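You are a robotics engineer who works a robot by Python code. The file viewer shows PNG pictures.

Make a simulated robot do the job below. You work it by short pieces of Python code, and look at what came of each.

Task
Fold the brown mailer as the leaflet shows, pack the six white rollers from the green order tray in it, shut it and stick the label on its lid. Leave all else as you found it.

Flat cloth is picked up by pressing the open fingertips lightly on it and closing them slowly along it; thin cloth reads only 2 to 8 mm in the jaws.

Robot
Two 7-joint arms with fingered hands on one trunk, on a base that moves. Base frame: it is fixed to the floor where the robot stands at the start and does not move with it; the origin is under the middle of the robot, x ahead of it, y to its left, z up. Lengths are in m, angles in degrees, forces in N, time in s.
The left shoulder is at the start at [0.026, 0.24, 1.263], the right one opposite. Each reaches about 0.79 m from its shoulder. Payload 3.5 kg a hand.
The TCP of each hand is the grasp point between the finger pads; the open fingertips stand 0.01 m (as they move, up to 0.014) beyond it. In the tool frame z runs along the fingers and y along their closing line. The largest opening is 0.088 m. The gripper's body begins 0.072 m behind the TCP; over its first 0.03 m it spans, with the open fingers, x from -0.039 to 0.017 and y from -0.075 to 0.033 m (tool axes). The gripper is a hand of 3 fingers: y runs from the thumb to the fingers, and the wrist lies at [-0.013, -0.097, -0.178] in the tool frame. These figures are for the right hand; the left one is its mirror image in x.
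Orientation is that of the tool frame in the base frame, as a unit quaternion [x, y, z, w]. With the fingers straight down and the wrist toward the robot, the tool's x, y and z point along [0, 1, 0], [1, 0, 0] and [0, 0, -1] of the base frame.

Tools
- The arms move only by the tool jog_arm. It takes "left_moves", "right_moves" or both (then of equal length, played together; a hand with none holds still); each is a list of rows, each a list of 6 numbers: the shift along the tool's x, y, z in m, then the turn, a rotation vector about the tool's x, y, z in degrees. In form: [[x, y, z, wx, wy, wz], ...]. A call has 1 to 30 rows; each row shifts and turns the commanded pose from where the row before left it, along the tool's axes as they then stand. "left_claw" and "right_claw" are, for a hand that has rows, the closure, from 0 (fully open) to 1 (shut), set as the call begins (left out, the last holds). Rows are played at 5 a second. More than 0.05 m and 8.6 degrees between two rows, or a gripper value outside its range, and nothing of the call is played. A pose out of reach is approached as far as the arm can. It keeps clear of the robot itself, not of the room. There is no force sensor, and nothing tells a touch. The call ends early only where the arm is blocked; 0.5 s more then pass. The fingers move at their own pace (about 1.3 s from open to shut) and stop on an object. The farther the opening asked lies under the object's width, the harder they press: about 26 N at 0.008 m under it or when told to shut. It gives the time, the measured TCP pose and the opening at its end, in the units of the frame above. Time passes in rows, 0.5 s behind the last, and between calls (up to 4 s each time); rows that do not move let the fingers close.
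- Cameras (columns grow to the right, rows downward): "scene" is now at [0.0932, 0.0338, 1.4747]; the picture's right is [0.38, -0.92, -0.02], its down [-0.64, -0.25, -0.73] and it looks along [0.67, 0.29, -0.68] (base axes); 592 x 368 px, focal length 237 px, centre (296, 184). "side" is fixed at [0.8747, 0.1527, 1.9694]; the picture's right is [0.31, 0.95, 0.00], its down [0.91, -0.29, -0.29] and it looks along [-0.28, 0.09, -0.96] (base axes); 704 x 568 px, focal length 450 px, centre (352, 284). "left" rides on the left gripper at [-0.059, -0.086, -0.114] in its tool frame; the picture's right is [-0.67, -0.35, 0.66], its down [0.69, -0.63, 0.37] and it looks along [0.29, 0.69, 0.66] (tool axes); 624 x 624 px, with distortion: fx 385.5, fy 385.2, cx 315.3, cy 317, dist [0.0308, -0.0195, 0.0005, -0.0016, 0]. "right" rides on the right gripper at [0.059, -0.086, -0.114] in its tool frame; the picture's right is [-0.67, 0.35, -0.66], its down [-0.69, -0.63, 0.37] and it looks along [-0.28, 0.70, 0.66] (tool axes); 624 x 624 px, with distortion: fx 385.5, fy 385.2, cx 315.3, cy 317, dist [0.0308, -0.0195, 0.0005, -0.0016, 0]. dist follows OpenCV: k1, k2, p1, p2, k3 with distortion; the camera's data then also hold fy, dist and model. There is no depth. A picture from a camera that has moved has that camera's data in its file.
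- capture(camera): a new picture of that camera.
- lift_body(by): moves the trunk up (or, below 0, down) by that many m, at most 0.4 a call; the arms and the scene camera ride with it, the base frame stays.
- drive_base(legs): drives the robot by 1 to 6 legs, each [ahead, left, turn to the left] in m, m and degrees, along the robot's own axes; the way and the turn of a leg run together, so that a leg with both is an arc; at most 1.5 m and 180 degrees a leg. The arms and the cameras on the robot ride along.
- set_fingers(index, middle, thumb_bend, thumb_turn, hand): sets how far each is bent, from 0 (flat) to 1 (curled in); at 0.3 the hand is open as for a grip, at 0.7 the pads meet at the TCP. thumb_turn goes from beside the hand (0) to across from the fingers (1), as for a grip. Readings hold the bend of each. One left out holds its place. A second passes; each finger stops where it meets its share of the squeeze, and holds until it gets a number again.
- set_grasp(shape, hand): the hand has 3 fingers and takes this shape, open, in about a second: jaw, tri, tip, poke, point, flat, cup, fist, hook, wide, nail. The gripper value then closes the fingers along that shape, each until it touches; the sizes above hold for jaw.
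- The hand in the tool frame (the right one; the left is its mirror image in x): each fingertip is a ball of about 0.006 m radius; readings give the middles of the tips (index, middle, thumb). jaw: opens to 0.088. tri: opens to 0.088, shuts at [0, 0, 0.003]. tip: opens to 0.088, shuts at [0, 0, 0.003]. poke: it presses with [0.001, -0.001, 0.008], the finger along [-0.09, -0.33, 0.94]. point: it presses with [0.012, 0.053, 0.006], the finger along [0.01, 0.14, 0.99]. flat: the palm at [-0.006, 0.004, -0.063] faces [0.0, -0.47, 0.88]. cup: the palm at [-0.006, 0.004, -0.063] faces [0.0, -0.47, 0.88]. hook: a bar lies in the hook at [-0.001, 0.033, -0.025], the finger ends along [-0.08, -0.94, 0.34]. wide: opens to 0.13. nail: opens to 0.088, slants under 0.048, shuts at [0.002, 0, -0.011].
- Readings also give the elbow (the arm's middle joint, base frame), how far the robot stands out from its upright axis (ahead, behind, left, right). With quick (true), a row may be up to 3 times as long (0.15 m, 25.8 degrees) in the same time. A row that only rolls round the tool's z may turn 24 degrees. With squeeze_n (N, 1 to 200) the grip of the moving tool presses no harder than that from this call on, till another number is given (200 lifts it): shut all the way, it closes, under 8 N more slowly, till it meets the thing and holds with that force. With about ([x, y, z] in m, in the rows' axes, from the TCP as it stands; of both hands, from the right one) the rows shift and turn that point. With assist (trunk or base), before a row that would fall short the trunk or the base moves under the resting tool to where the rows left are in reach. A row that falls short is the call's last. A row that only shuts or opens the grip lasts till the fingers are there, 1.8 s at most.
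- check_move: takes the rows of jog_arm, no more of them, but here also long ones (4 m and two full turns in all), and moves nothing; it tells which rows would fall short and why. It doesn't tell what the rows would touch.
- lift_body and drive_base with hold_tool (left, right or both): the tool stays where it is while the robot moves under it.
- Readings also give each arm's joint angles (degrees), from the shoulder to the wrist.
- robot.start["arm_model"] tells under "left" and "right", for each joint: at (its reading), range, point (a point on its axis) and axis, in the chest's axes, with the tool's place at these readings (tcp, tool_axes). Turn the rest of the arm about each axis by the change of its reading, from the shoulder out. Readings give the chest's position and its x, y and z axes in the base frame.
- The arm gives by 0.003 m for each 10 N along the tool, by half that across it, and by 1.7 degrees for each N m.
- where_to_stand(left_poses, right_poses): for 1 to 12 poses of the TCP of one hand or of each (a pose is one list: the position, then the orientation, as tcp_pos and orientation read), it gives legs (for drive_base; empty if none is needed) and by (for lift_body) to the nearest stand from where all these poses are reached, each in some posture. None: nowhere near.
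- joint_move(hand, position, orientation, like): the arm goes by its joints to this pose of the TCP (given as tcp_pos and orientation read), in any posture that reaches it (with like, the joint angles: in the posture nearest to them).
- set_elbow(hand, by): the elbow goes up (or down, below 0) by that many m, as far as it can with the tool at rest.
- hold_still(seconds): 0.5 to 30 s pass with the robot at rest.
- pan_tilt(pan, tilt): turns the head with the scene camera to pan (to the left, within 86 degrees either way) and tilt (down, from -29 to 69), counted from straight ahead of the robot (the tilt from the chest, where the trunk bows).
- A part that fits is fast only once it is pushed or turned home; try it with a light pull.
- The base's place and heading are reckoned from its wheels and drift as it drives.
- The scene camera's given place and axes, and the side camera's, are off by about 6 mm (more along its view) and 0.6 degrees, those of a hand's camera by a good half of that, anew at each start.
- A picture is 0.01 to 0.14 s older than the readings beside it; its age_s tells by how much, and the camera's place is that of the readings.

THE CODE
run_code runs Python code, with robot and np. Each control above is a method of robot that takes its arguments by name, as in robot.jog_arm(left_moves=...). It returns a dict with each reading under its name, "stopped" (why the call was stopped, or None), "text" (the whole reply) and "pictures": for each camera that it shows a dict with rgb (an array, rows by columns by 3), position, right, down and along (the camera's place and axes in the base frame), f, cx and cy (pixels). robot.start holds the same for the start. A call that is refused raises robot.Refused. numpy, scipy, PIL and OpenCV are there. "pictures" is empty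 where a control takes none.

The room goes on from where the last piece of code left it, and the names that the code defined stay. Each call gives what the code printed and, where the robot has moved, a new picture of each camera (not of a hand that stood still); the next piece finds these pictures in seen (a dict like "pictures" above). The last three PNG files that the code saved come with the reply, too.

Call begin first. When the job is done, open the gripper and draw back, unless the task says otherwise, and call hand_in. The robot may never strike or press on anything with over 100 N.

Request:
begin()

```text
The code runs in /workdir/runs/start0.
t: 0.0
left_tcp_pos: [0.3909, 0.1962, 1.0204]
left_orientation: [0.708, 0.707, -0.001, -0.001]
left_grip_width: 0.0877
left_shape: jaw
left_bend: [0.3, 0.3, 0.3, 0.97]
left_fingertips: [[-0.0045, 0.0491, 0.0021], [0.0089, 0.0495, 0.0033], [-0.0003, -0.0501, 0.0014]]
left_joint angles: [14.7, -8.8, 1.5, 135.6, 44.8, -141.5, 50.1]
left_elbow: [0.113, 0.1905, 0.9768]
right_tcp_pos: [0.3964, -0.2028, 0.97]
right_orientation: [0.707, 0.707, -0.001, -0.001]
right_grip_width: 0.0874
right_shape: jaw
right_bend: [0.3, 0.3, 0.3, 0.97]
right_fingertips: [[0.0047, 0.0491, 0.002], [-0.0093, 0.0499, 0.0037], [0.0004, -0.0499, 0.0002]]
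right_joint angles: [7.5, -1.8, -2.4, 130.8, 38.3, -122.6, 44.7]
right_elbow: [0.0781, -0.2293, 0.9662]
trunk travel left (down, up): [-0.338, 0.117]
robot x, y, heading: [-0.0, 0.001, -0.0]
stands out: [0.46, 0.23, 0.305, 0.297]
chest position: [-0.0165, 0.0008, 1.2626]
chest axes: [[0.9992, 0.0, -0.0391], [0.0, 1.0, 0.0001], [0.0391, -0.0001, 0.9992]]
head pan, tilt: [22.5, 41.1]
at 0 s; pictures: scene, right, left, side
```

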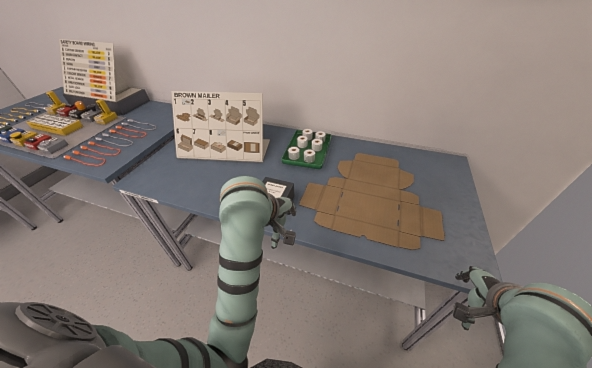

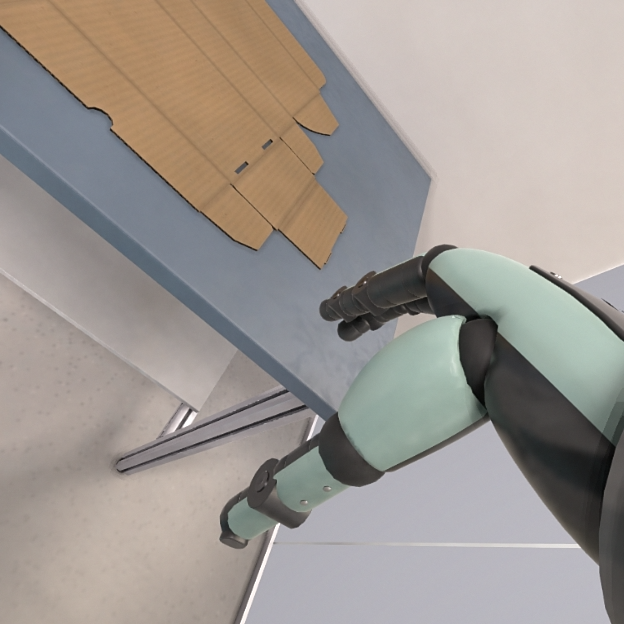

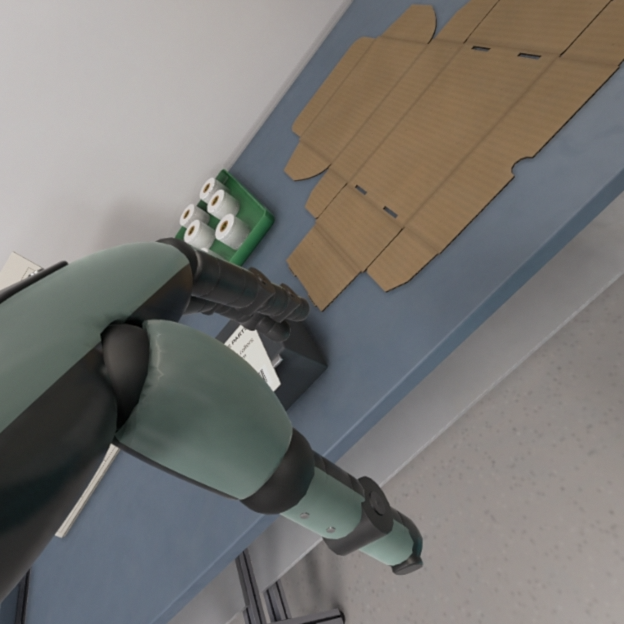

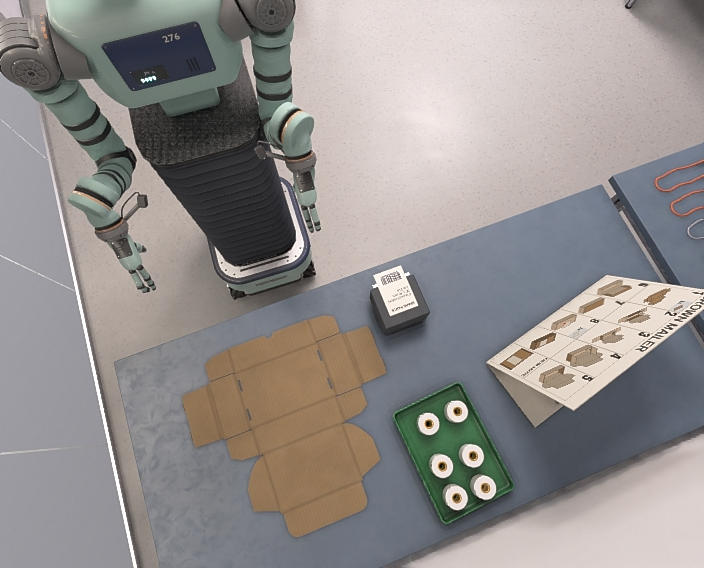

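```python
import numpy as np, cv2, json
from PIL import Image
print(robot.start.keys())
for k,v in robot.start['pictures'].items():
    print(k,{a:(b if a!='rgb' else b.shape) for a,b in v.items()})
print(json.dumps(robot.start['arm_model'],default=lambda x:np.array(x).tolist()))
print([m for m in dir(robot) if not m.startswith('_')])
def crop(p,box,s,name):
    im=Image.fromarray(p['rgb'] if isinstance(p,dict) else p).crop(box)
    im=im.resize((int(im.width*s),int(im.height*s)),Image.LANCZOS); im.save(name)
P0=robot.start['pictures']
crop(P0['scene'],(160,80,280,170),8,'a.png')
crop(P0['side'],(160,250,540,560),3,'b.png')
```

```text
dict_keys(['stopped', 'text', 't', 'left_tcp_pos', 'left_orientation', 'left_grip_width', 'left_shape', 'left_bend', 'left_fingertips', 'left_joint angles', 'left_elbow', 'right_tcp_pos', 'right_orientation', 'right_grip_width', 'right_shape', 'right_bend', 'right_fingertips', 'right_joint angles', 'right_elbow', 'trunk travel left (down, up)', 'robot x, y, heading', 'stands out', 'chest position', 'chest axes', 'head pan, tilt', 'pictures', 'arm_model'])
scene {'position': array([0.0932, 0.0338, 1.4747]), 'right': array([ 0.3832, -0.9235, -0.0151]), 'down': array([-0.6361, -0.252 , -0.7293]), 'along': array([ 0.6698,  0.289 , -0.684 ]), 'f': 236.6, 'cx': 296.0, 'cy': 184.0, 'age_s': 0.132, 'rgb': (368, 592, 3)}
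right {'position': array([ 0.3096, -0.1446,  1.0849]), 'right': array([ 0.3502, -0.6694,  0.6552]), 'down': array([-0.6293, -0.6863, -0.3648]), 'along': array([ 0.6938, -0.2845, -0.6616]), 'f': 385.5, 'cx': 315.3, 'cy': 317.0, 'fy': 385.2, 'dist': array([ 0.0308, -0.0195,  0.0005, -0.0016,  0.    ]), 'model': 'radial', 'age_s': 0.114, 'rgb': (624, 624, 3)}
left {'position': array([0.3062, 0.1372, 1.1351]), 'right': array([-0.3498, -0.6695, -0.6553]), 'down': array([-0.6294,  0.6861, -0.3649]), 'along': array([ 0.6939,  0.2848, -0.6614]), 'f': 385.5, 'cx': 315.3, 'cy': 317.0, 'fy': 385.2, 'dist': array([ 0.0308, -0.0195,  0.0005, -0.0016,  0.    ]), 'model': 'radial', 'age_s': 0.113, 'rgb': (624, 624, 3)}
side {'position': array([0.8747, 0.1527, 1.9694]), 'right': array([0.3062, 0.952 , 0.    ]), 'down': array([ 0.9099, -0.2927, -0.2941]), 'along': array([-0.2799,  0.09  , -0.9558]), 'f': 450.2, 'cx': 352.0, 'cy': 284.0, 'age_s': 0.117, 'rgb': (568, 704, 3)}
{"left": {"at": [14.75, -8.8, 1.54, 135.6, 44.84, -141.47, 50.09], "range": [[-66.0, 170.0], [-23.0, 147.0], [-147.0, 147.0], [2.0, 144.0], [-164.0, 164.0], [-164.0, 164.0], [-172.0, 172.0]], "point": [[0.0384, 0.1731, 0.0011], [0.0434, 0.2403, 0.0018], [0.0642, 0.2257, -0.0849], [0.1407, 0.1902, -0.2803], [0.2124, 0.1934, -0.2166], [0.3123, 0.2092, -0.0506], [0.3471, 0.2092, -0.0932]], "axis": [[0.0004, -0.9554, -0.2954], [0.9668, -0.0752, 0.2444], [-0.23, 0.1618, 0.9596], [-0.0856, -0.9856, 0.1457], [-0.514, -0.0816, -0.8539], [-0.8308, -0.5556, -0.0326], [-0.6324, 0.0, 0.7747]], "slides": [false, false, false, false, false, false, false], "tcp": [0.416, 0.1966, -0.2245], "tool_axes": [[0.0, 1.0, 0.0], [0.9993, 0.0, 0.0388], [0.0388, 0.0, -0.9992]]}, "right": {"at": [7.47, -1.77, -2.44, 130.79, 38.27, -122.58, 44.69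], "range": [[-66.0, 170.0], [-23.0, 147.0], [-147.0, 147.0], [2.0, 144.0], [-164.0, 164.0], [-164.0, 164.0], [-172.0, 172.0]], "point": [[0.0384, -0.1729, 0.0012], [0.041, -0.2402, 0.0013], [0.0522, -0.2372, -0.0883], [0.1069, -0.2279, -0.2936], [0.1893, -0.222, -0.2449], [0.3191, -0.2143, -0.1003], [0.3539, -0.2143, -0.1429]], "axis": [[-0.0004, -0.9553, 0.2956], [-0.9913, -0.0384, -0.1255], [0.1243, 0.0332, -0.9917], [0.0845, -0.9962, -0.0227], [0.6674, 0.0397, 0.7437], [0.7881, -0.6155, -0.0018], [0.6328, 0.0, -0.7743]], "slides": [false, false, false, false, false, false, false], "tcp": [0.4229, -0.2016, -0.2742], "tool_axes": [[-0.0001, 1.0, -0.0001], [0.9992, 0.0001, 0.0394], [0.0394, -0.0001, -0.9992]]}}
['Refused', 'start']
at 0 s; pictures: a.png, b.png
```

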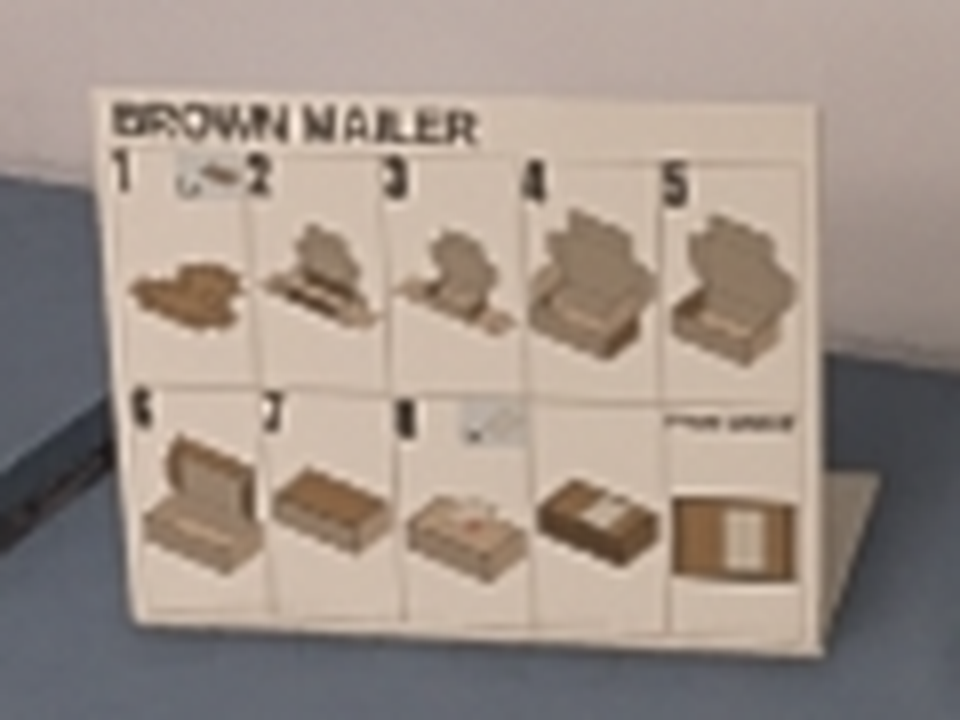

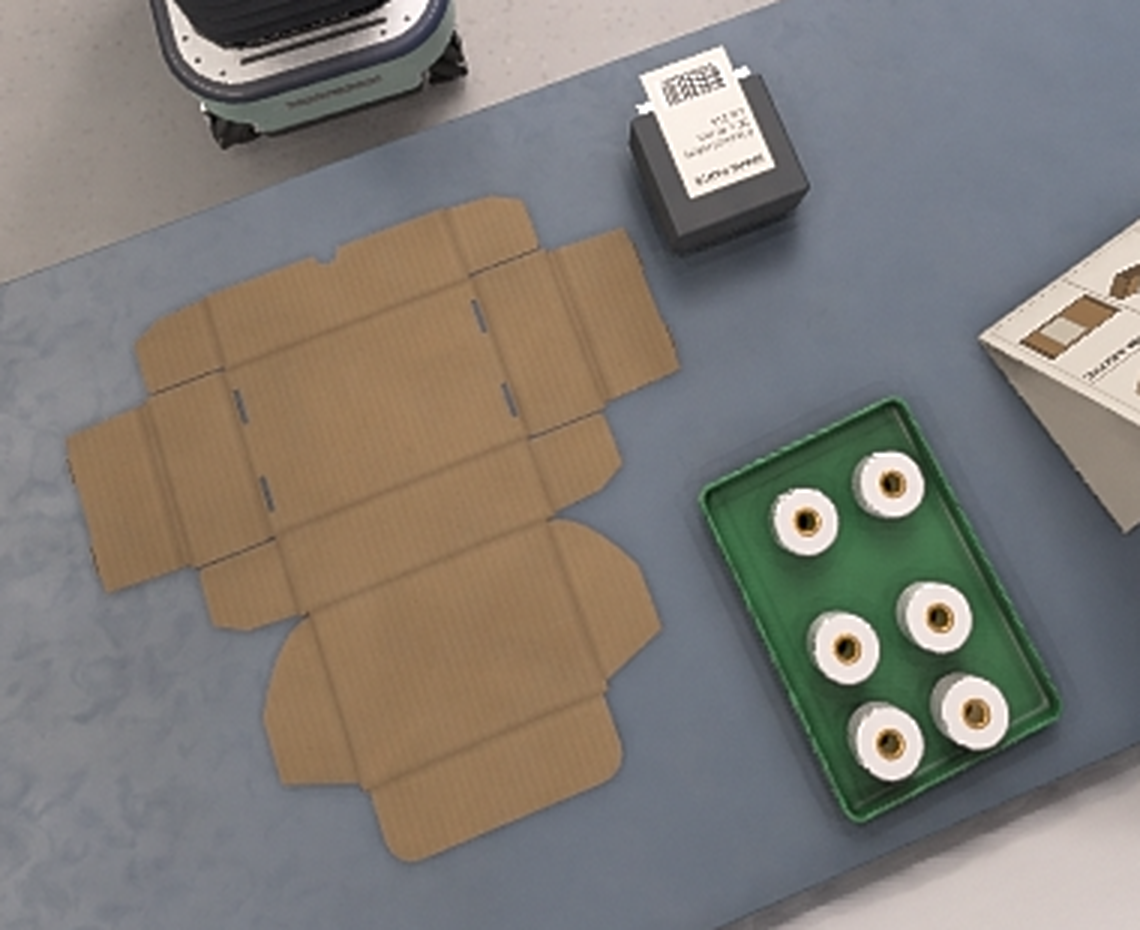

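```python
from scipy.spatial.transform import Rotation as Rot, Slerp
np.set_printoptions(precision=4,suppress=True,linewidth=150)
A=np.array
def ray(p,u,v):
    if 'dist' in p:
        K=A([[p['f'],0,p['cx']],[0,p['fy'],p['cy']],[0,0,1]])
        x,y=cv2.undistortPoints(A([[[u,v]]],float),K,A(p['dist']))[0,0]
    else: x,y=(u-p['cx'])/p['f'],(v-p['cy'])/p['f']
    d=p['right']*x+p['down']*y+p['along']; return A(p['position']),d/np.linalg.norm(d)
def onz(p,u,v,z):
    o,d=ray(p,u,v); return o+d*(z-o[2])/d[2]
def onplane(p,u,v,ax,val):
    o,d=ray(p,u,v); return o+d*(val-o[ax])/d[ax]
def proj(p,X):
    X=np.atleast_2d(X)-p['position']; c=np.stack([X@p['right'],X@p['down'],X@p['along']],1)
    x,y=c[:,0]/c[:,2],c[:,1]/c[:,2]
    if 'dist' in p:
        k1,k2,p1,p2,k3=p['dist']; r=x*x+y*y; f=1+k1*r+k2*r*r+k3*r**3
        x,y=x*f+2*p1*x*y+p2*(r+2*x*x), y*f+p1*(r+2*y*y)+2*p2*x*y
    return np.stack([x*p['f']+p['cx'],y*p.get('fy',p['f'])+p['cy']],1)
def tri(obs):
    M=np.zeros((3,3));b=np.zeros(3);R=[]
    for p,u,v in obs:
        o,d=ray(p,u,v);Q=np.eye(3)-np.outer(d,d);M+=Q;b+=Q@o;R.append((o,Q))
    X=np.linalg.solve(M,b); return X,[round(float(np.linalg.norm(Q@(X-o))),4) for o,Q in R]
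S,L,R_,C=P0['side'],P0['left'],P0['right'],P0['scene']
sb=lambda x,y:(160+x/3-.5+.167,250+y/3-.5+.167)
print('notch',tri([(S,*sb(325,262)),(L,516,165),(R_,105,113),(C,363,236)]))
print('slot FR',tri([(S,*sb(240,406)),(L,529,56),(R_,241,167)]))
print('slot BR',tri([(S,*sb(266,494)),(L,481,48),(R_,267,144)]))
print('slot FL',tri([(S,*sb(479,316)),(L,390,212)]))
print('slot BL',tri([(S,*sb(509,400)),(L,361,189)]))
print('leaflet TR',tri([(S,573,409),(C,262,93)]))
print('leaflet BR',tri([(S,487,362),(C,263,162)]))
print('leaflet BL',tri([(S,606,276),(C,177,158)]))
print(robot.start['text'])
```

```text
notch (array([0.6029, 0.0088, 0.7977]), [0.0006, 0.002, 0.0018, 0.0027])
slot FR (array([ 0.7003, -0.0944,  0.799 ]), [0.0028, 0.004, 0.0034])
slot BR (array([ 0.7769, -0.0908,  0.7987]), [0.0028, 0.0049, 0.0043])
slot FL (array([0.6901, 0.1227, 0.8034]), [0.0006, 0.0006])
slot BL (array([0.766 , 0.1264, 0.805 ]), [0.0009, 0.0009])
leaflet TR (array([0.9826, 0.5704, 1.0593]), [0.0001, 0.0001])
leaflet BR (array([0.8407, 0.527 , 0.7953]), [0.0045, 0.0045])
leaflet BL (array([0.7227, 0.9358, 0.7886]), [0.0022, 0.0022])
t: 0.0
left_tcp_pos: [0.3909, 0.1962, 1.0204]
left_orientation: [0.708, 0.707, -0.001, -0.001]
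left_grip_width: 0.0877
left_shape: jaw
left_bend: [0.3, 0.3, 0.3, 0.97]
left_fingertips: [[-0.0045, 0.0491, 0.0021], [0.0089, 0.0495, 0.0033], [-0.0003, -0.0501, 0.0014]]
left_joint angles: [14.7, -8.8, 1.5, 135.6, 44.8, -141.5, 50.1]
left_elbow: [0.113, 0.1905, 0.9768]
right_tcp_pos: [0.3964, -0.2028, 0.97]
right_orientation: [0.707, 0.707, -0.001, -0.001]
right_grip_width: 0.0874
right_shape: jaw
right_bend: [0.3, 0.3, 0.3, 0.97]
right_fingertips: [[0.0047, 0.0491, 0.002], [-0.0093, 0.0499, 0.0037], [0.0004, -0.0499, 0.0002]]
right_joint angles: [7.5, -1.8, -2.4, 130.8, 38.3, -122.6, 44.7]
right_elbow: [0.0781, -0.2293, 0.9662]
trunk travel left (down, up): [-0.338, 0.117]
robot x, y, heading: [-0.0, 0.001, -0.0]
stands out: [0.46, 0.23, 0.305, 0.297]
chest position: [-0.0165, 0.0008, 1.2626]
chest axes: [[0.9992, 0.0, -0.0391], [0.0, 1.0, 0.0001], [0.0391, -0.0001, 0.9992]]
head pan, tilt: [22.5, 41.1]
at 0 s; pictures: none, as the robot has not moved
```

```python
import time
def rectify(p,z,xr,yr,res=0.0005,name=None,grid=0.05):
    # picture: up = +x, left = +y
    xs=np.arange(xr[1],xr[0],-res); ys=np.arange(yr[1],yr[0],-res)
    Y,X=np.meshgrid(ys,xs); uv=proj(p,np.stack([X.ravel(),Y.ravel(),np.full(X.size,z)],1)).astype(np.float32)
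    im=cv2.remap(p['rgb'],uv[:,0].reshape(X.shape),uv[:,1].reshape(X.shape),cv2.INTER_CUBIC)
    if grid:
        ov=im.copy()
        for x in np.arange(np.ceil(xr[0]/grid)*grid,xr[1],grid):
            r=int(round((xr[1]-x)/res)); cv2.line(ov,(0,r),(im.shape[1],r),(255,255,0),1)
        for y in np.arange(np.ceil(yr[0]/grid)*grid,yr[1],grid):
            c=int(round((yr[1]-y)/res)); cv2.line(ov,(c,0),(c,im.shape[0]),(255,255,0),1)
        im=cv2.addWeighted(im,.75,ov,.25,0)
        for x in np.arange(np.ceil(xr[0]/grid)*grid,xr[1],grid):
            r=int(round((xr[1]-x)/res)); cv2.putText(im,'%.2f'%x,(2,r-2),0,.45,(255,255,0),1)
        for y in np.arange(np.ceil(yr[0]/grid)*grid,yr[1],grid):
            c=int(round((yr[1]-y)/res)); cv2.putText(im,'%.2f'%y,(c+2,12),0,.45,(255,255,0),1)
    if name: Image.fromarray(im).save(name)
    return im
rectify(S,0.80,(0.5,1.2),(-0.35,0.5),0.0007,'a.png')
print(onz(S,114,361,.8),onz(S,602,185,.8))
```

```text
[ 0.5421 -0.3858  0.8   ] [0.468 1.049 0.8  ]
at 0 s; pictures: a.png
```

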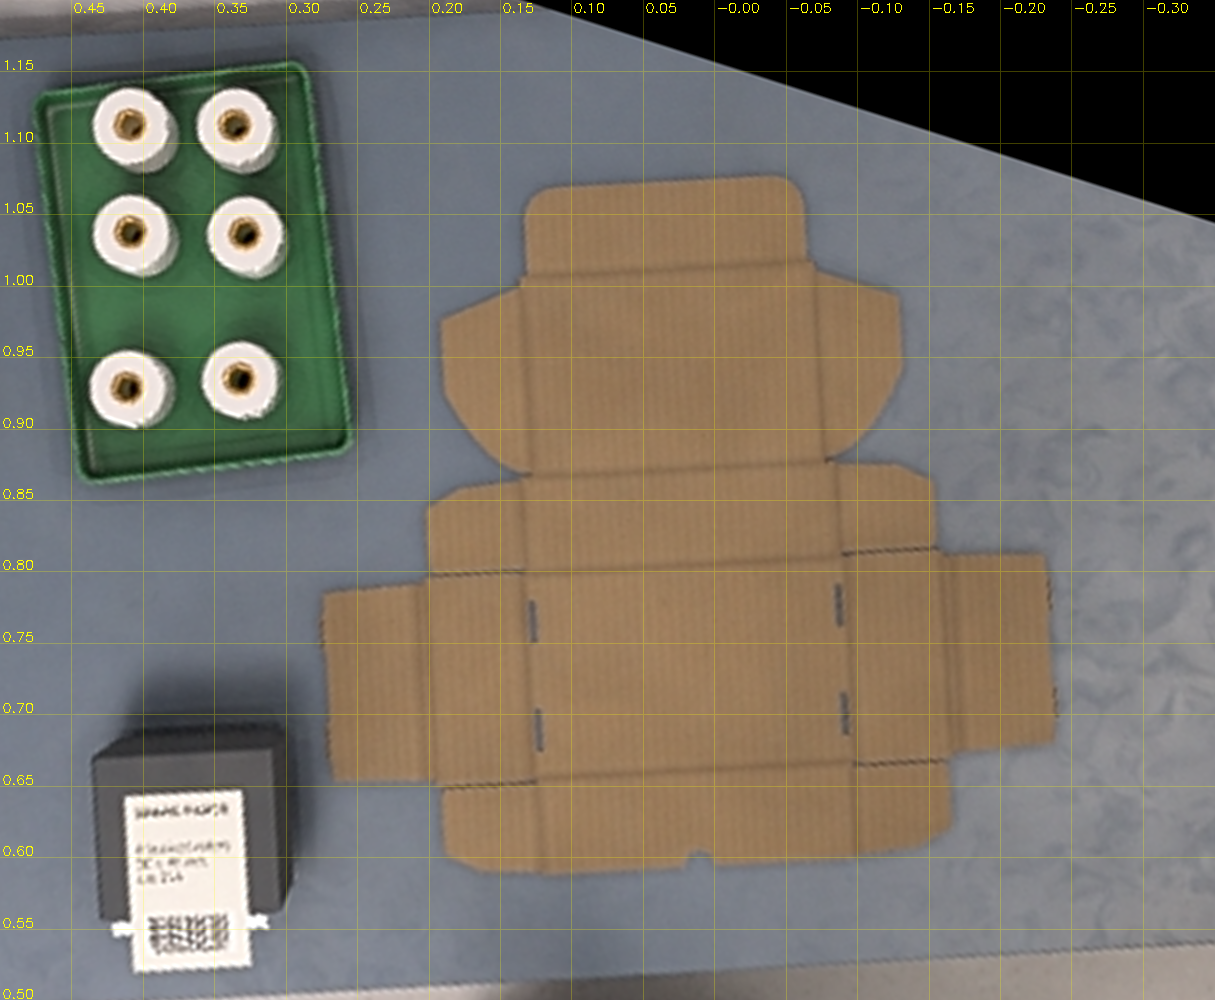

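```python
ST=dict(robot.start)
def upd(r):
    for k,v in r.items():
        if k not in('pictures',): ST[k]=v
    return r
def pose(h): return A(ST[h+'_tcp_pos'],float),Rot.from_quat(ST[h+'_orientation'])
CMD={h:pose(h) for h in('left','right')}
def sync(*hs):
    for h in hs or ('left','right'): CMD[h]=pose(h)
DOWN=Rot.from_matrix(A([[0,1,0],[1,0,0],[0,0,-1.]]).T)
def rz(a): return Rot.from_euler('z',a,degrees=True)
def ry(a): return Rot.from_euler('y',a,degrees=True)
def rx(a): return Rot.from_euler('x',a,degrees=True)
def nsteps(p0,R0,p1,R1,ds,da):
    return max(1,int(np.ceil(np.linalg.norm(A(p1)-p0)/ds-1e-6)),int(np.ceil(np.degrees((R0.inv()*R1).magnitude())/da-1e-6)))
def interp(p0,R0,p1,R1,n):
    rv=(R0.inv()*R1).as_rotvec()
    return [(p0+(A(p1)-p0)*i/n,R0*Rot.from_rotvec(rv*i/n)) for i in range(1,n+1)]
def torows(p0,R0,poses):
    rows=[]
    for p,R in poses:
        rows.append([float(x) for x in list(R0.inv().apply(A(p)-p0))+list(np.degrees((R0.inv()*R).as_rotvec()))]); p0,R0=A(p),R
    return rows
def chk(h,p,R):
    p0,R0=pose(h); n=min(30,nsteps(p0,R0,p,R,.04,8))
    r=robot.check_move(**{h+'_moves':torows(p0,R0,interp(p0,R0,p,R,n))}); return r['text']
CAM={}
for h in('left','right'):
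    p,R=pose(h);c=P0[h]
    CAM[h]=(R.inv().apply(c['position']-p),R.inv()*Rot.from_matrix(np.stack([c['right'],c['down'],c['along']],1)))
    print(CAM[h][0],CAM[h][1].as_matrix().T)
def campose(h,cpos,target,roll,up=(0,0,1)):
    al=A(target,float)-cpos; al/=np.linalg.norm(al); r=np.cross(al,up); r/=np.linalg.norm(r); d=np.cross(al,r)
    Rc=Rot.from_matrix(np.stack([r,d,al],1))*rz(roll); R=Rc*CAM[h][1].inv(); return A(cpos)-R.apply(CAM[h][0]),R
for roll in (-60,-45,-30,0,30,45,60):
    p,R=campose('left',A([0.55,0.62,1.13]),[0.85,0.76,0.92],roll); print(roll,p,R.as_matrix().T.round(2).tolist())
print(robot.check_move(left_moves=[[0,0,-0.05,0,0,0]]))
```

```text
[-0.0591 -0.0849 -0.1145] [[-0.67   -0.347   0.6563]
 [ 0.6852 -0.6293  0.3667]
 [ 0.2858  0.6953  0.6594]]
[ 0.0582 -0.0871 -0.1147] [[-0.6694  0.3484 -0.6562]
 [-0.6863 -0.6282  0.3666]
 [-0.2845  0.6957  0.6596]]
-60 [0.6733 0.6465 1.041 ] [[-0.12, -0.34, -0.93], [0.24, 0.9, -0.36], [0.96, -0.26, -0.03]]
-45 [0.6685 0.6479 1.0352] [[-0.24, -0.12, -0.96], [0.34, 0.92, -0.2], [0.91, -0.37, -0.18]]
-30 [0.6635 0.6512 1.0302] [[-0.33, 0.11, -0.94], [0.45, 0.89, -0.06], [0.83, -0.44, -0.34]]
0 [0.6543 0.662  1.0244] [[-0.4, 0.55, -0.73], [0.69, 0.71, 0.16], [0.6, -0.44, -0.66]]
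30 [0.6483 0.6761 1.0251] [[-0.3, 0.88, -0.37], [0.89, 0.4, 0.23], [0.35, -0.26, -0.9]]
45 [0.647  0.6832 1.028 ] [[-0.19, 0.97, -0.16], [0.95, 0.22, 0.21], [0.24, -0.11, -0.96]]
60 [0.6469 0.6896 1.0322] [[-0.06, 1.0, 0.05], [0.99, 0.05, 0.15], [0.14, 0.06, -0.99]]
{'stopped': None, 'text': 'every row is in reach\nleft fingertips at the last pose, as now bent (base frame): [[0.439, 0.191, 1.07], [0.44, 0.205, 1.069], [0.34, 0.196, 1.071]]', 'every row is in reach': '', 'left fingertips at the last pose, as now bent (base frame)': [[0.439, 0.191, 1.07], [0.44, 0.205, 1.069], [0.34, 0.196, 1.071]], 'pictures': {}}
at 0 s; pictures: scene, side
```

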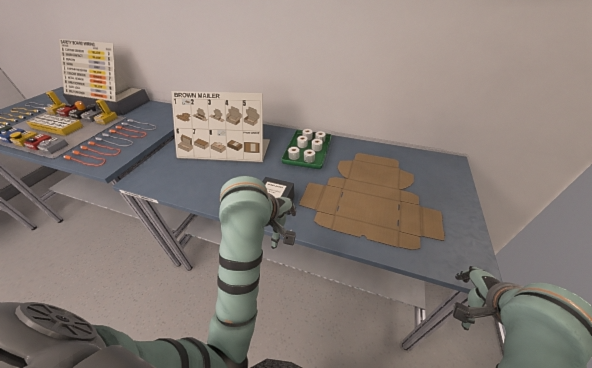

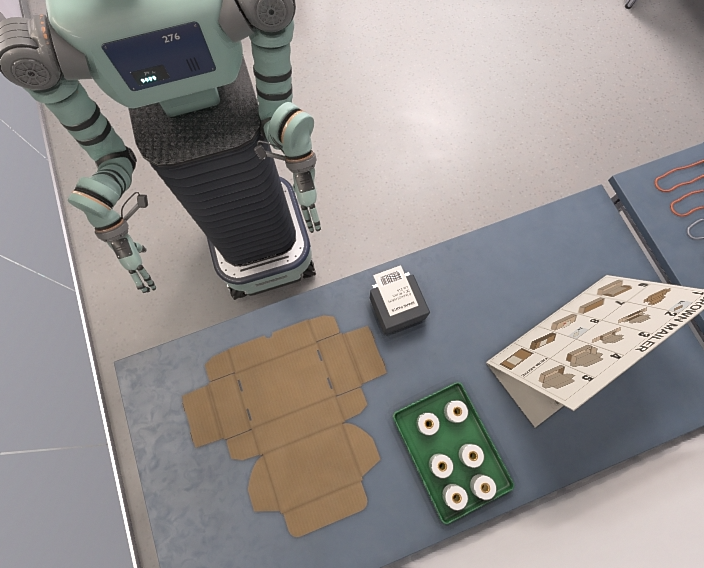

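```python
print('base front',onz(S,272,288,0.15),'trunk front',onz(S,190,163,0.95))
LAST={}
def status(hs=('left','right')):
    for h in hs:
        p,R=pose(h); d=p-CMD[h][0]
        print(h,'p',p,'err mm',(d*1000).round(1),'rot',np.degrees((R*CMD[h][1].inv()).as_rotvec()).round(1),'w',ST[h+'_grip_width'],'J',ST[h+'_joint angles'])
def play(L=None,R=None,lc=None,rc=None,quiet=False,**kw):
    # L,R: lists of absolute poses
    seq={h:list(s) for h,s in(('left',L),('right',R)) if s}
    n=max(len(s) for s in seq.values())
    for s in seq.values(): s+= [s[-1]]*(n-len(s))
    cl={'left':lc,'right':rc}
    for i in range(0,n,30):
        a=dict(kw)
        for h,s in seq.items():
            a[h+'_moves']=torows(*CMD[h],s[i:i+30])
            if cl[h] is not None: a[h+'_claw']=float(cl[h])
        r=upd(robot.jog_arm(**a)); LAST.update(r['pictures'])
        for h,s in seq.items(): CMD[h]=(A(s[min(i+29,n-1)][0],float),s[min(i+29,n-1)][1])
        if r['stopped']:
            print('STOPPED:',r['stopped']); status(list(seq)); sync(*seq); return False
    if not quiet: status(list(seq))
    return True
def path(h,wps,ds=0.03,da=7):
    p0,R0=CMD[h]; out=[]
    for w in wps:
        p,R=w if isinstance(w,tuple) and len(w)==2 else (w,None)
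        p=p0 if p is None else A(p,float); R=R0 if R is None else R
        out+=interp(p0,R0,p,R,nsteps(p0,R0,p,R,ds,da)); p0,R0=p,R
    return out
def go(h,*wps,ds=0.03,da=7,c=None,**kw):
    s=path(h,wps,ds,da)
    return play(L=s,lc=c,**kw) if h=='left' else play(R=s,rc=c,**kw)
def go2(wl,wr,ds=0.03,da=7,lc=None,rc=None,**kw):
    cur=dict(CMD);out={'left':[],'right':[]}
    for a,b in zip(wl,wr):
        t={}
        for h,w in(('left',a),('right',b)):
            p,R=w if isinstance(w,tuple) and len(w)==2 else (w,None)
            t[h]=(cur[h][0] if p is None else A(p,float),cur[h][1] if R is None else R)
        n=max(nsteps(*cur[h],*t[h],ds,da) for h in t)
        for h in t: out[h]+=interp(*cur[h],*t[h],n)
        cur=t
    return play(out['left'],out['right'],lc,rc,**kw)
def cap(c):
    r=robot.capture(camera=c); return r['pictures'][c]
go2([([0.40,0.22,1.05],DOWN)],[([0.40,-0.22,1.05],DOWN)])
r=upd(robot.drive_base(legs=[[0.2,0,0]])); print(r['text']); sync()
```

```text
base front [ 0.2554 -0.0025  0.15  ] trunk front [ 0.1368 -0.0495  0.95  ]
left p [0.3992 0.222  1.052 ] err mm [-0.8  2.   2. ] rot [ 0.   0.2 -0.1] w 0.0877 J [22.4, -7.6, 9.2, 136.1, 61.1, -158.7, 60.3]
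right p [ 0.3973 -0.2161  1.0521] err mm [-2.7  3.9  2.1] rot [0.  0.2 0. ] w 0.0877 J [21.6, -2.7, 5.6, 136.1, 66.9, -160.6, 68.6]
t: 4.0
left_tcp_pos: [0.6071, 0.2212, 1.0527]
left_orientation: [0.707, 0.707, 0.0, 0.0]
left_grip_width: 0.0877
left_shape: jaw
left_bend: [0.3, 0.3, 0.3, 0.97]
left_fingertips: [[-0.0045, 0.0491, 0.0021], [0.0089, 0.0495, 0.0033], [-0.0003, -0.0501, 0.0014]]
left_joint angles: [22.3, -7.4, 9.1, 136.3, 61.0, -158.4, 60.3]
left_elbow: [0.354, 0.1942, 0.9899]
right_tcp_pos: [0.6047, -0.2166, 1.0511]
right_orientation: [0.707, 0.707, 0.0, 0.0]
right_grip_width: 0.0877
right_shape: jaw
right_bend: [0.3, 0.3, 0.3, 0.97]
right_fingertips: [[0.0047, 0.0491, 0.002], [-0.0093, 0.0499, 0.0037], [0.0004, -0.0499, 0.0002]]
right_joint angles: [21.4, -2.6, 5.5, 136.4, 66.8, -160.4, 68.5]
right_elbow: [0.3577, -0.2214, 0.9868]
trunk travel left (down, up): [-0.338, 0.117]
robot x, y, heading: [0.2088, -0.0046, 0.0]
stands out: [0.464, 0.234, 0.306, 0.302]
chest position: [0.1915, -0.0005, 1.2635]
chest axes: [[0.9992, 0.0007, -0.0404], [-0.0007, 1.0, 0.0], [0.0404, 0.0, 0.9992]]
head pan, tilt: [22.5, 41.1]
at 4 s; pictures: scene, right, left, side
```

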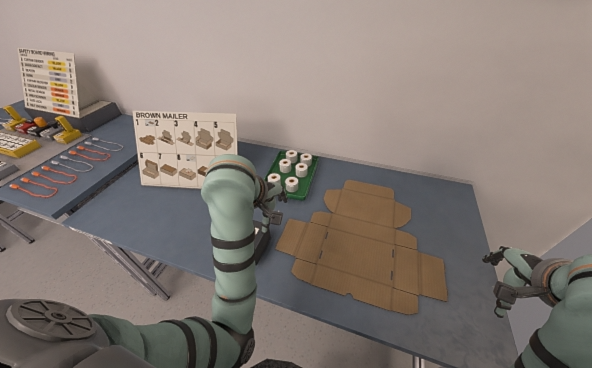

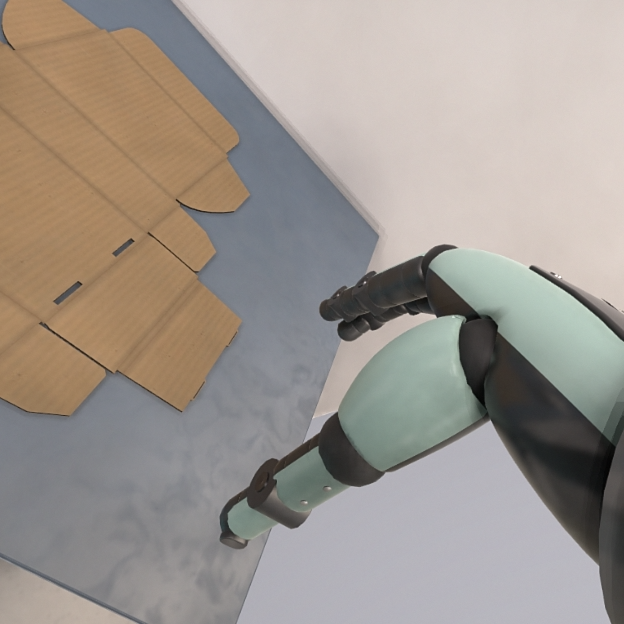

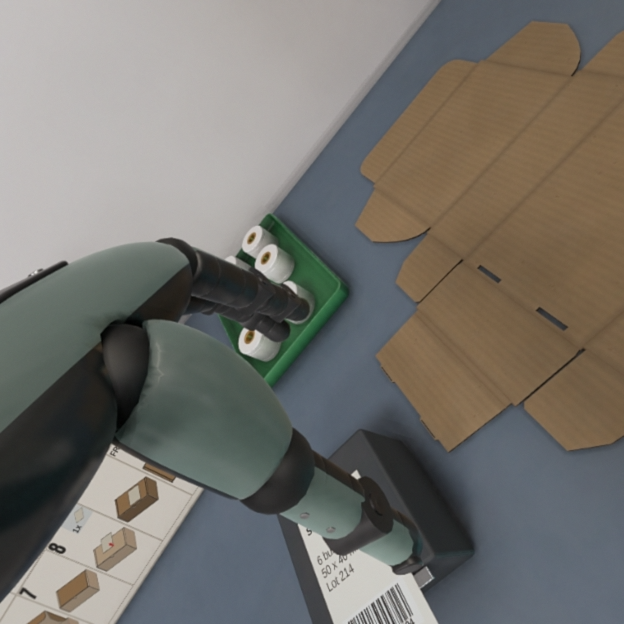

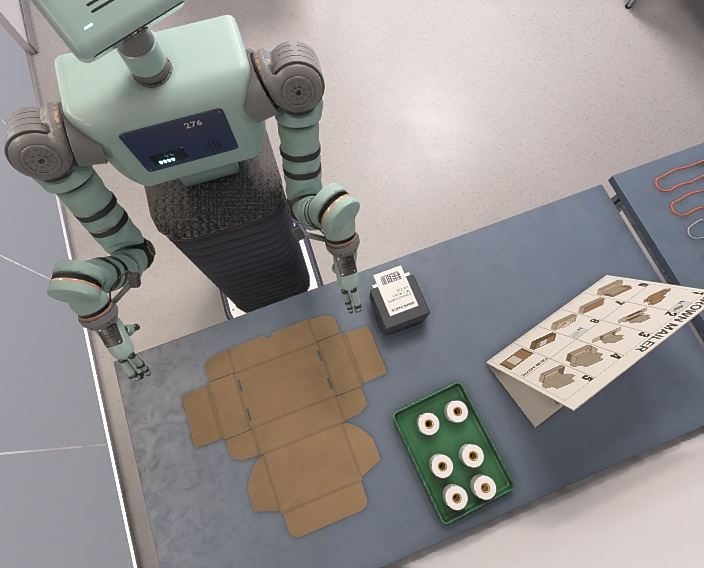

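```python
def campose2(h,cpos,target,uv,Rpref):
    # smallest turn from Rpref so that target appears at pixel uv
    d=A([(uv[0]-315.3)/385.5,(uv[1]-317)/385.5,1]); d/=np.linalg.norm(d)
    dw=(Rpref*CAM[h][1]).apply(d); t=A(target,float)-cpos; t/=np.linalg.norm(t)
    ax=np.cross(dw,t); s=np.linalg.norm(ax); R=Rot.from_rotvec(ax/s*np.arctan2(s,dw@t))*Rpref
    return A(cpos)-R.apply(CAM[h][0]),R
p,R=campose2('left',A([0.57,0.66,1.12]),[0.85,0.75,0.92],(440,170),rz(20)*ry(-15)*DOWN); print(p,R.as_matrix().T.round(2))
print(chk('left',p,R))
```

```text
[0.6292 0.7652 1.0238] [[-0.44  0.89  0.09]
 [ 0.89  0.43  0.13]
 [ 0.08  0.14 -0.99]]
every row is in reach
left fingertips at the last pose, as now bent (base frame): [[0.673, 0.782, 1.028], [0.668, 0.795, 1.028], [0.583, 0.744, 1.016]]
at 4 s; pictures: scene, side
```

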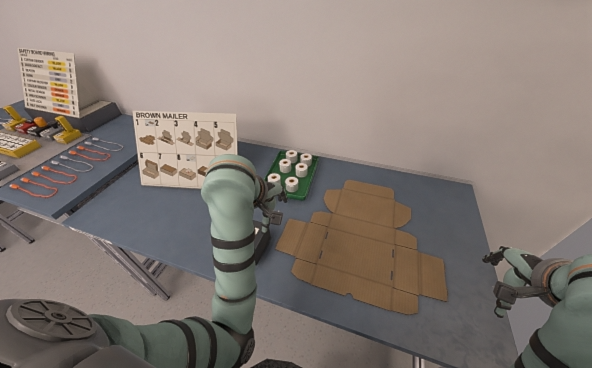

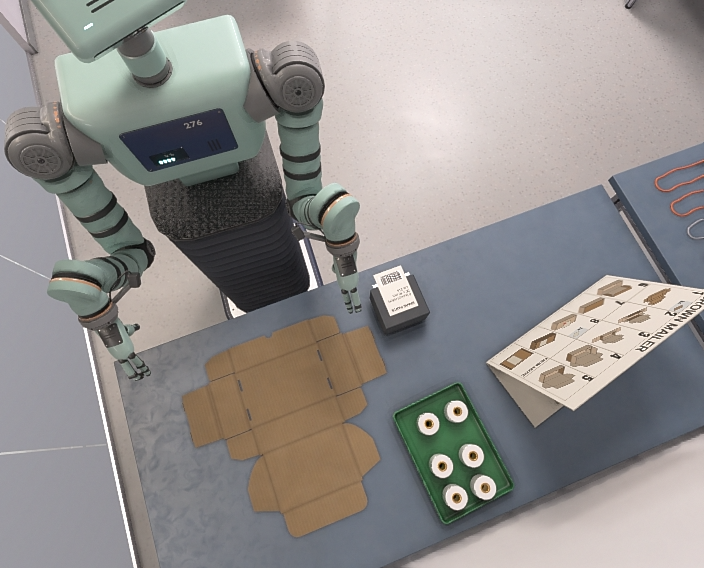

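```python
go('left',(p,R))
def rectplane(p,o,ex,ey,w,h,res,name=None):
    U,V=np.meshgrid(np.arange(0,w,res),np.arange(0,h,res))
    X=A(o)+U.ravel()[:,None]*ex+V.ravel()[:,None]*ey
    uv=proj(p,X).astype(np.float32)
    im=cv2.remap(p['rgb'],uv[:,0].reshape(U.shape),uv[:,1].reshape(U.shape),cv2.INTER_LANCZOS4)
    if name: Image.fromarray(im).save(name)
    return im
TR=A([0.9826,0.5704,1.0593]);BR=A([0.8407,0.527,0.7953]);BL=A([0.7227,0.9358,0.7953])
lex=(BR-BL)/np.linalg.norm(BR-BL); ley=(BR-TR)/np.linalg.norm(BR-TR); TL=TR+BL-BR
c=cap('left'); _=rectplane(c,TL-lex*.02-ley*.02,lex,ley,.47,.34,0.00033,'a.png')
```

```text
left p [0.6287 0.7682 1.0221] err mm [-0.5  3.  -1.7] rot [-0.2 -0.3 -0.1] w 0.0877 J [26.6, 53.8, 44.8, 50.7, 53.8, -76.7, -7.7]
at 8 s; pictures: scene, left, side, a.png
```

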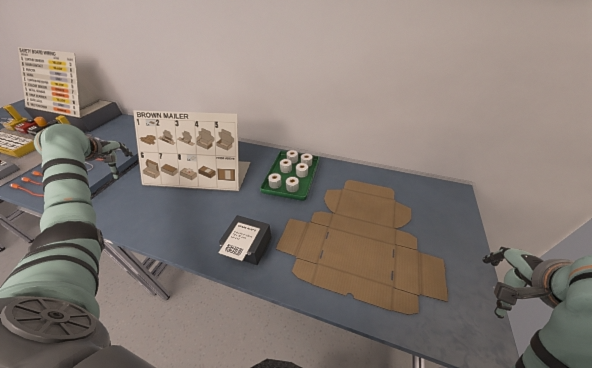

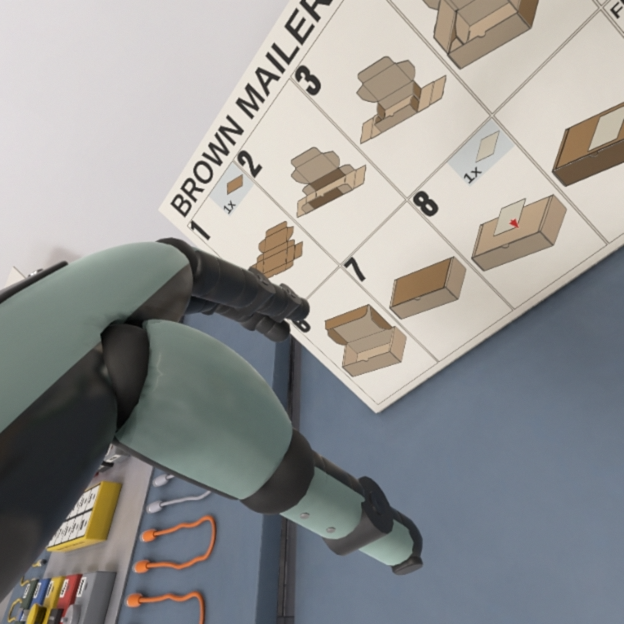

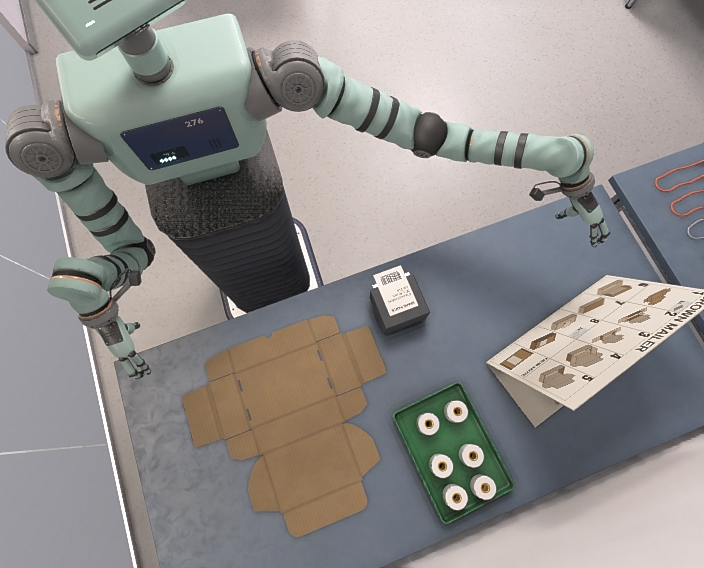

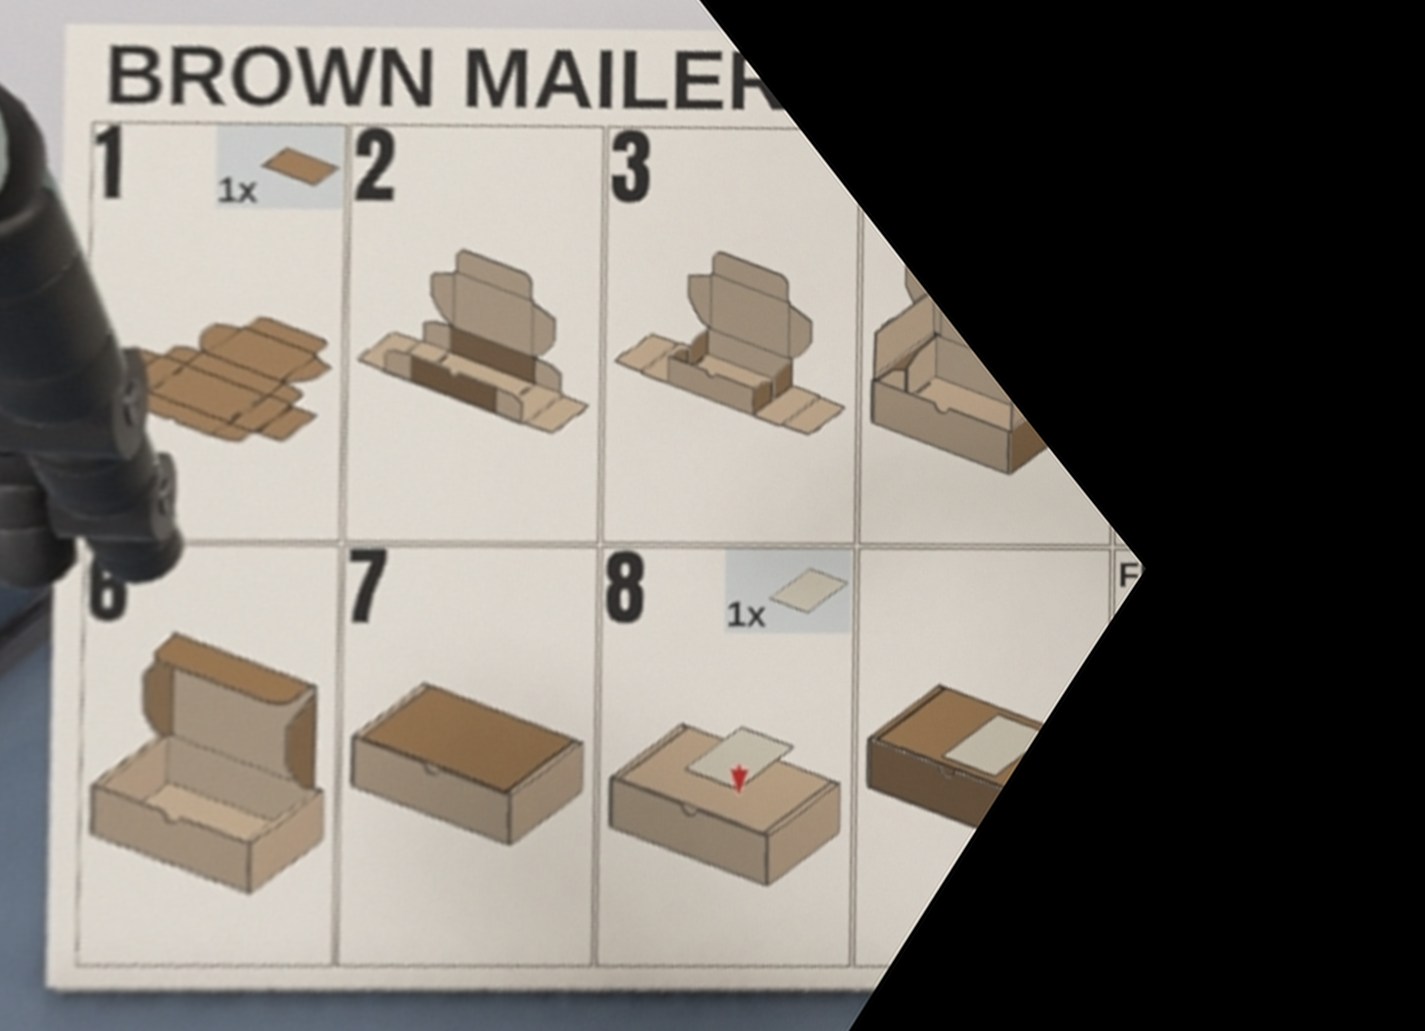

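```python
p,R=campose2('left',A([0.66,0.55,1.10]),[0.90,0.62,0.92],(450,180),rz(10)*ry(-15)*DOWN); print(p)
go('left',(p,R))
c=cap('left'); _=rectplane(c,TL+lex*.15+ley*.02,lex,ley,.30,.30,0.00028,'a.png')
```

```text
[0.7259 0.6566 1.01  ]
left p [0.7252 0.6546 1.0096] err mm [-0.7 -2.  -0.4] rot [-0.1 -0.  -0.2] w 0.0877 J [31.4, 40.5, 33.8, 65.0, 40.8, -77.9, 4.8]
at 11 s; pictures: scene, left, side, a.png
```

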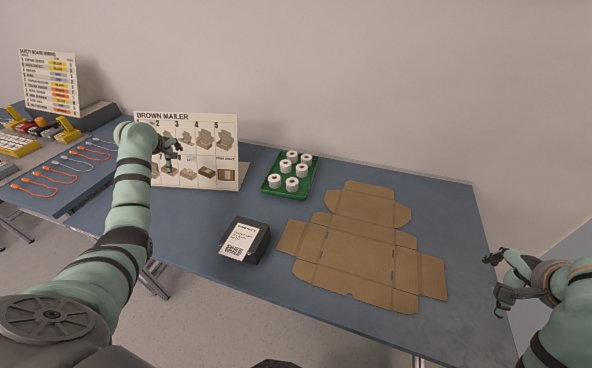

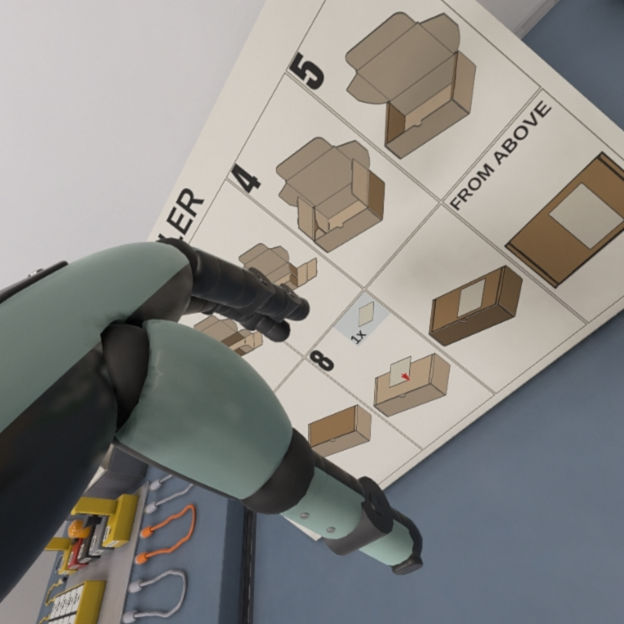

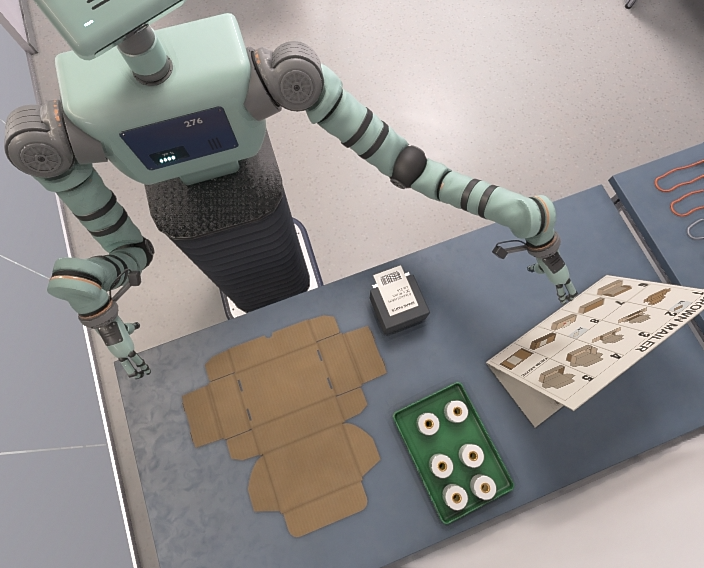

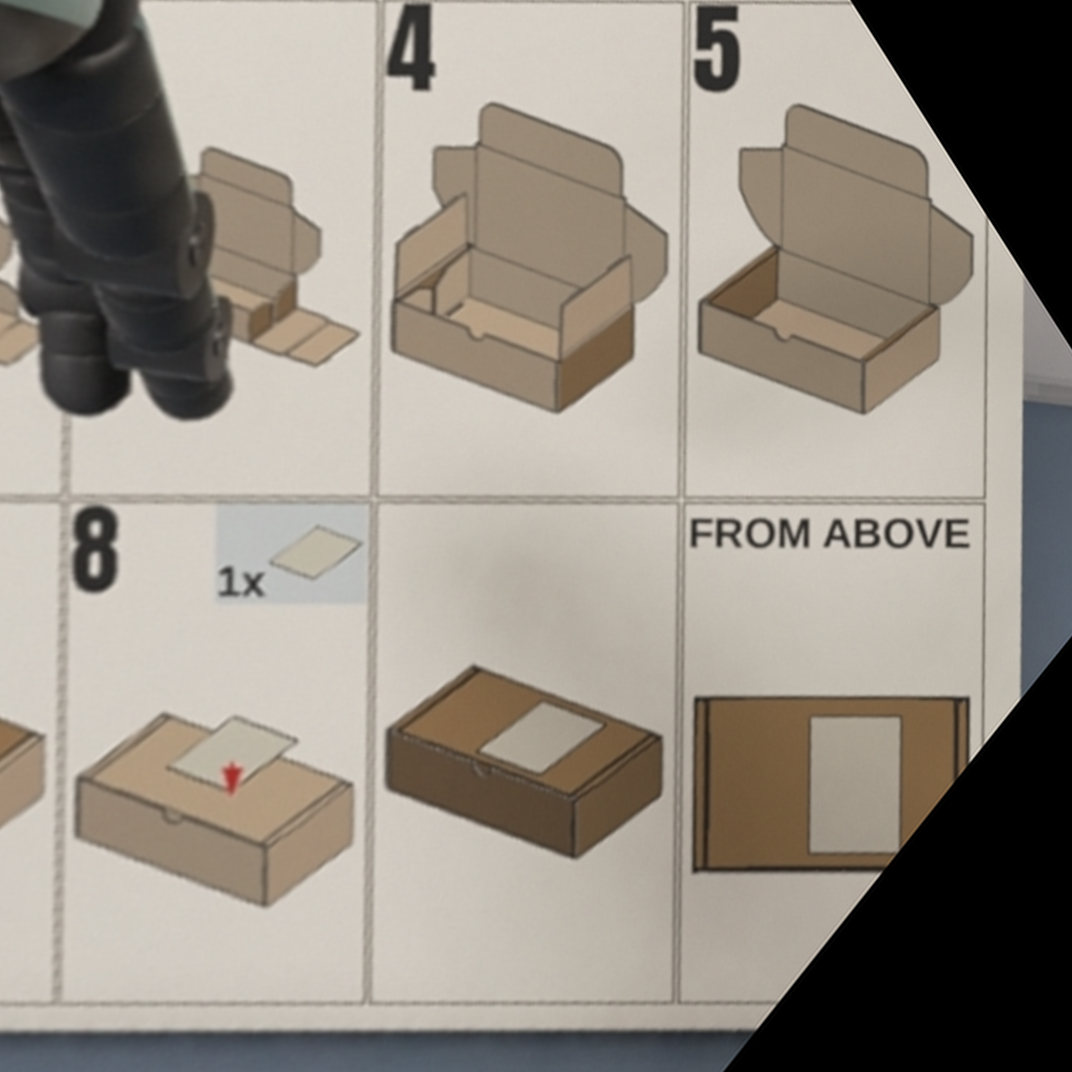

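```python
VIEWS=[]
go('left',([0.62,0.45,1.06],DOWN),([0.62,0.22,1.05],DOWN))
def mir(p,R):
    M=np.diag([1,-1,1.]); N=np.diag([-1,1,1.]); return A([p[0],0.036-p[1],p[2]]),Rot.from_matrix(M@R.as_matrix()@N)
specs=[([0.55,0.14,1.12],[0.74,0.03,0.8],(440,200),0),
       ([0.66,0.20,1.08],[0.74,0.03,0.8],(440,200),-35),
       ([0.60,0.10,1.03],[0.74,0.08,0.8],(460,260),20),
       ([0.72,0.14,1.10],[0.75,0.03,0.8],(470,300),-10),
       ([0.56,0.22,1.00],[0.74,0.08,0.8],(420,200),-20)]
PS=[]
for cp,t,uv,yaw in specs:
    p,R=campose2('left',A(cp),t,uv,rz(yaw)*DOWN); PS.append((p,R)); print(p,R.as_matrix().T.round(2).tolist())
```

```text
left p [0.6192 0.2206 1.0511] err mm [-0.8  0.6  1.1] rot [-0.2 -0.3  0. ] w 0.0877 J [23.0, 25.9, -7.4, 133.7, 77.7, -144.6, 86.5]
[0.6105 0.177  0.9829] [[0.13, 0.99, -0.11], [0.96, -0.15, -0.24], [-0.25, -0.08, -0.97]]
[0.7303 0.1971 0.9427] [[0.67, 0.74, -0.1], [0.7, -0.67, -0.25], [-0.25, 0.09, -0.96]]
[0.656  0.154  0.8967] [[-0.23, 0.96, -0.15], [0.97, 0.21, -0.15], [-0.11, -0.18, -0.98]]
[0.7595 0.1446 0.9509] [[0.28, 0.91, -0.29], [0.85, -0.38, -0.35], [-0.44, -0.15, -0.89]]
[0.6578 0.2265 0.8808] [[0.43, 0.9, -0.09], [0.9, -0.43, 0.0], [-0.04, -0.08, -1.0]]
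at 15 s; pictures: scene, left, side
```

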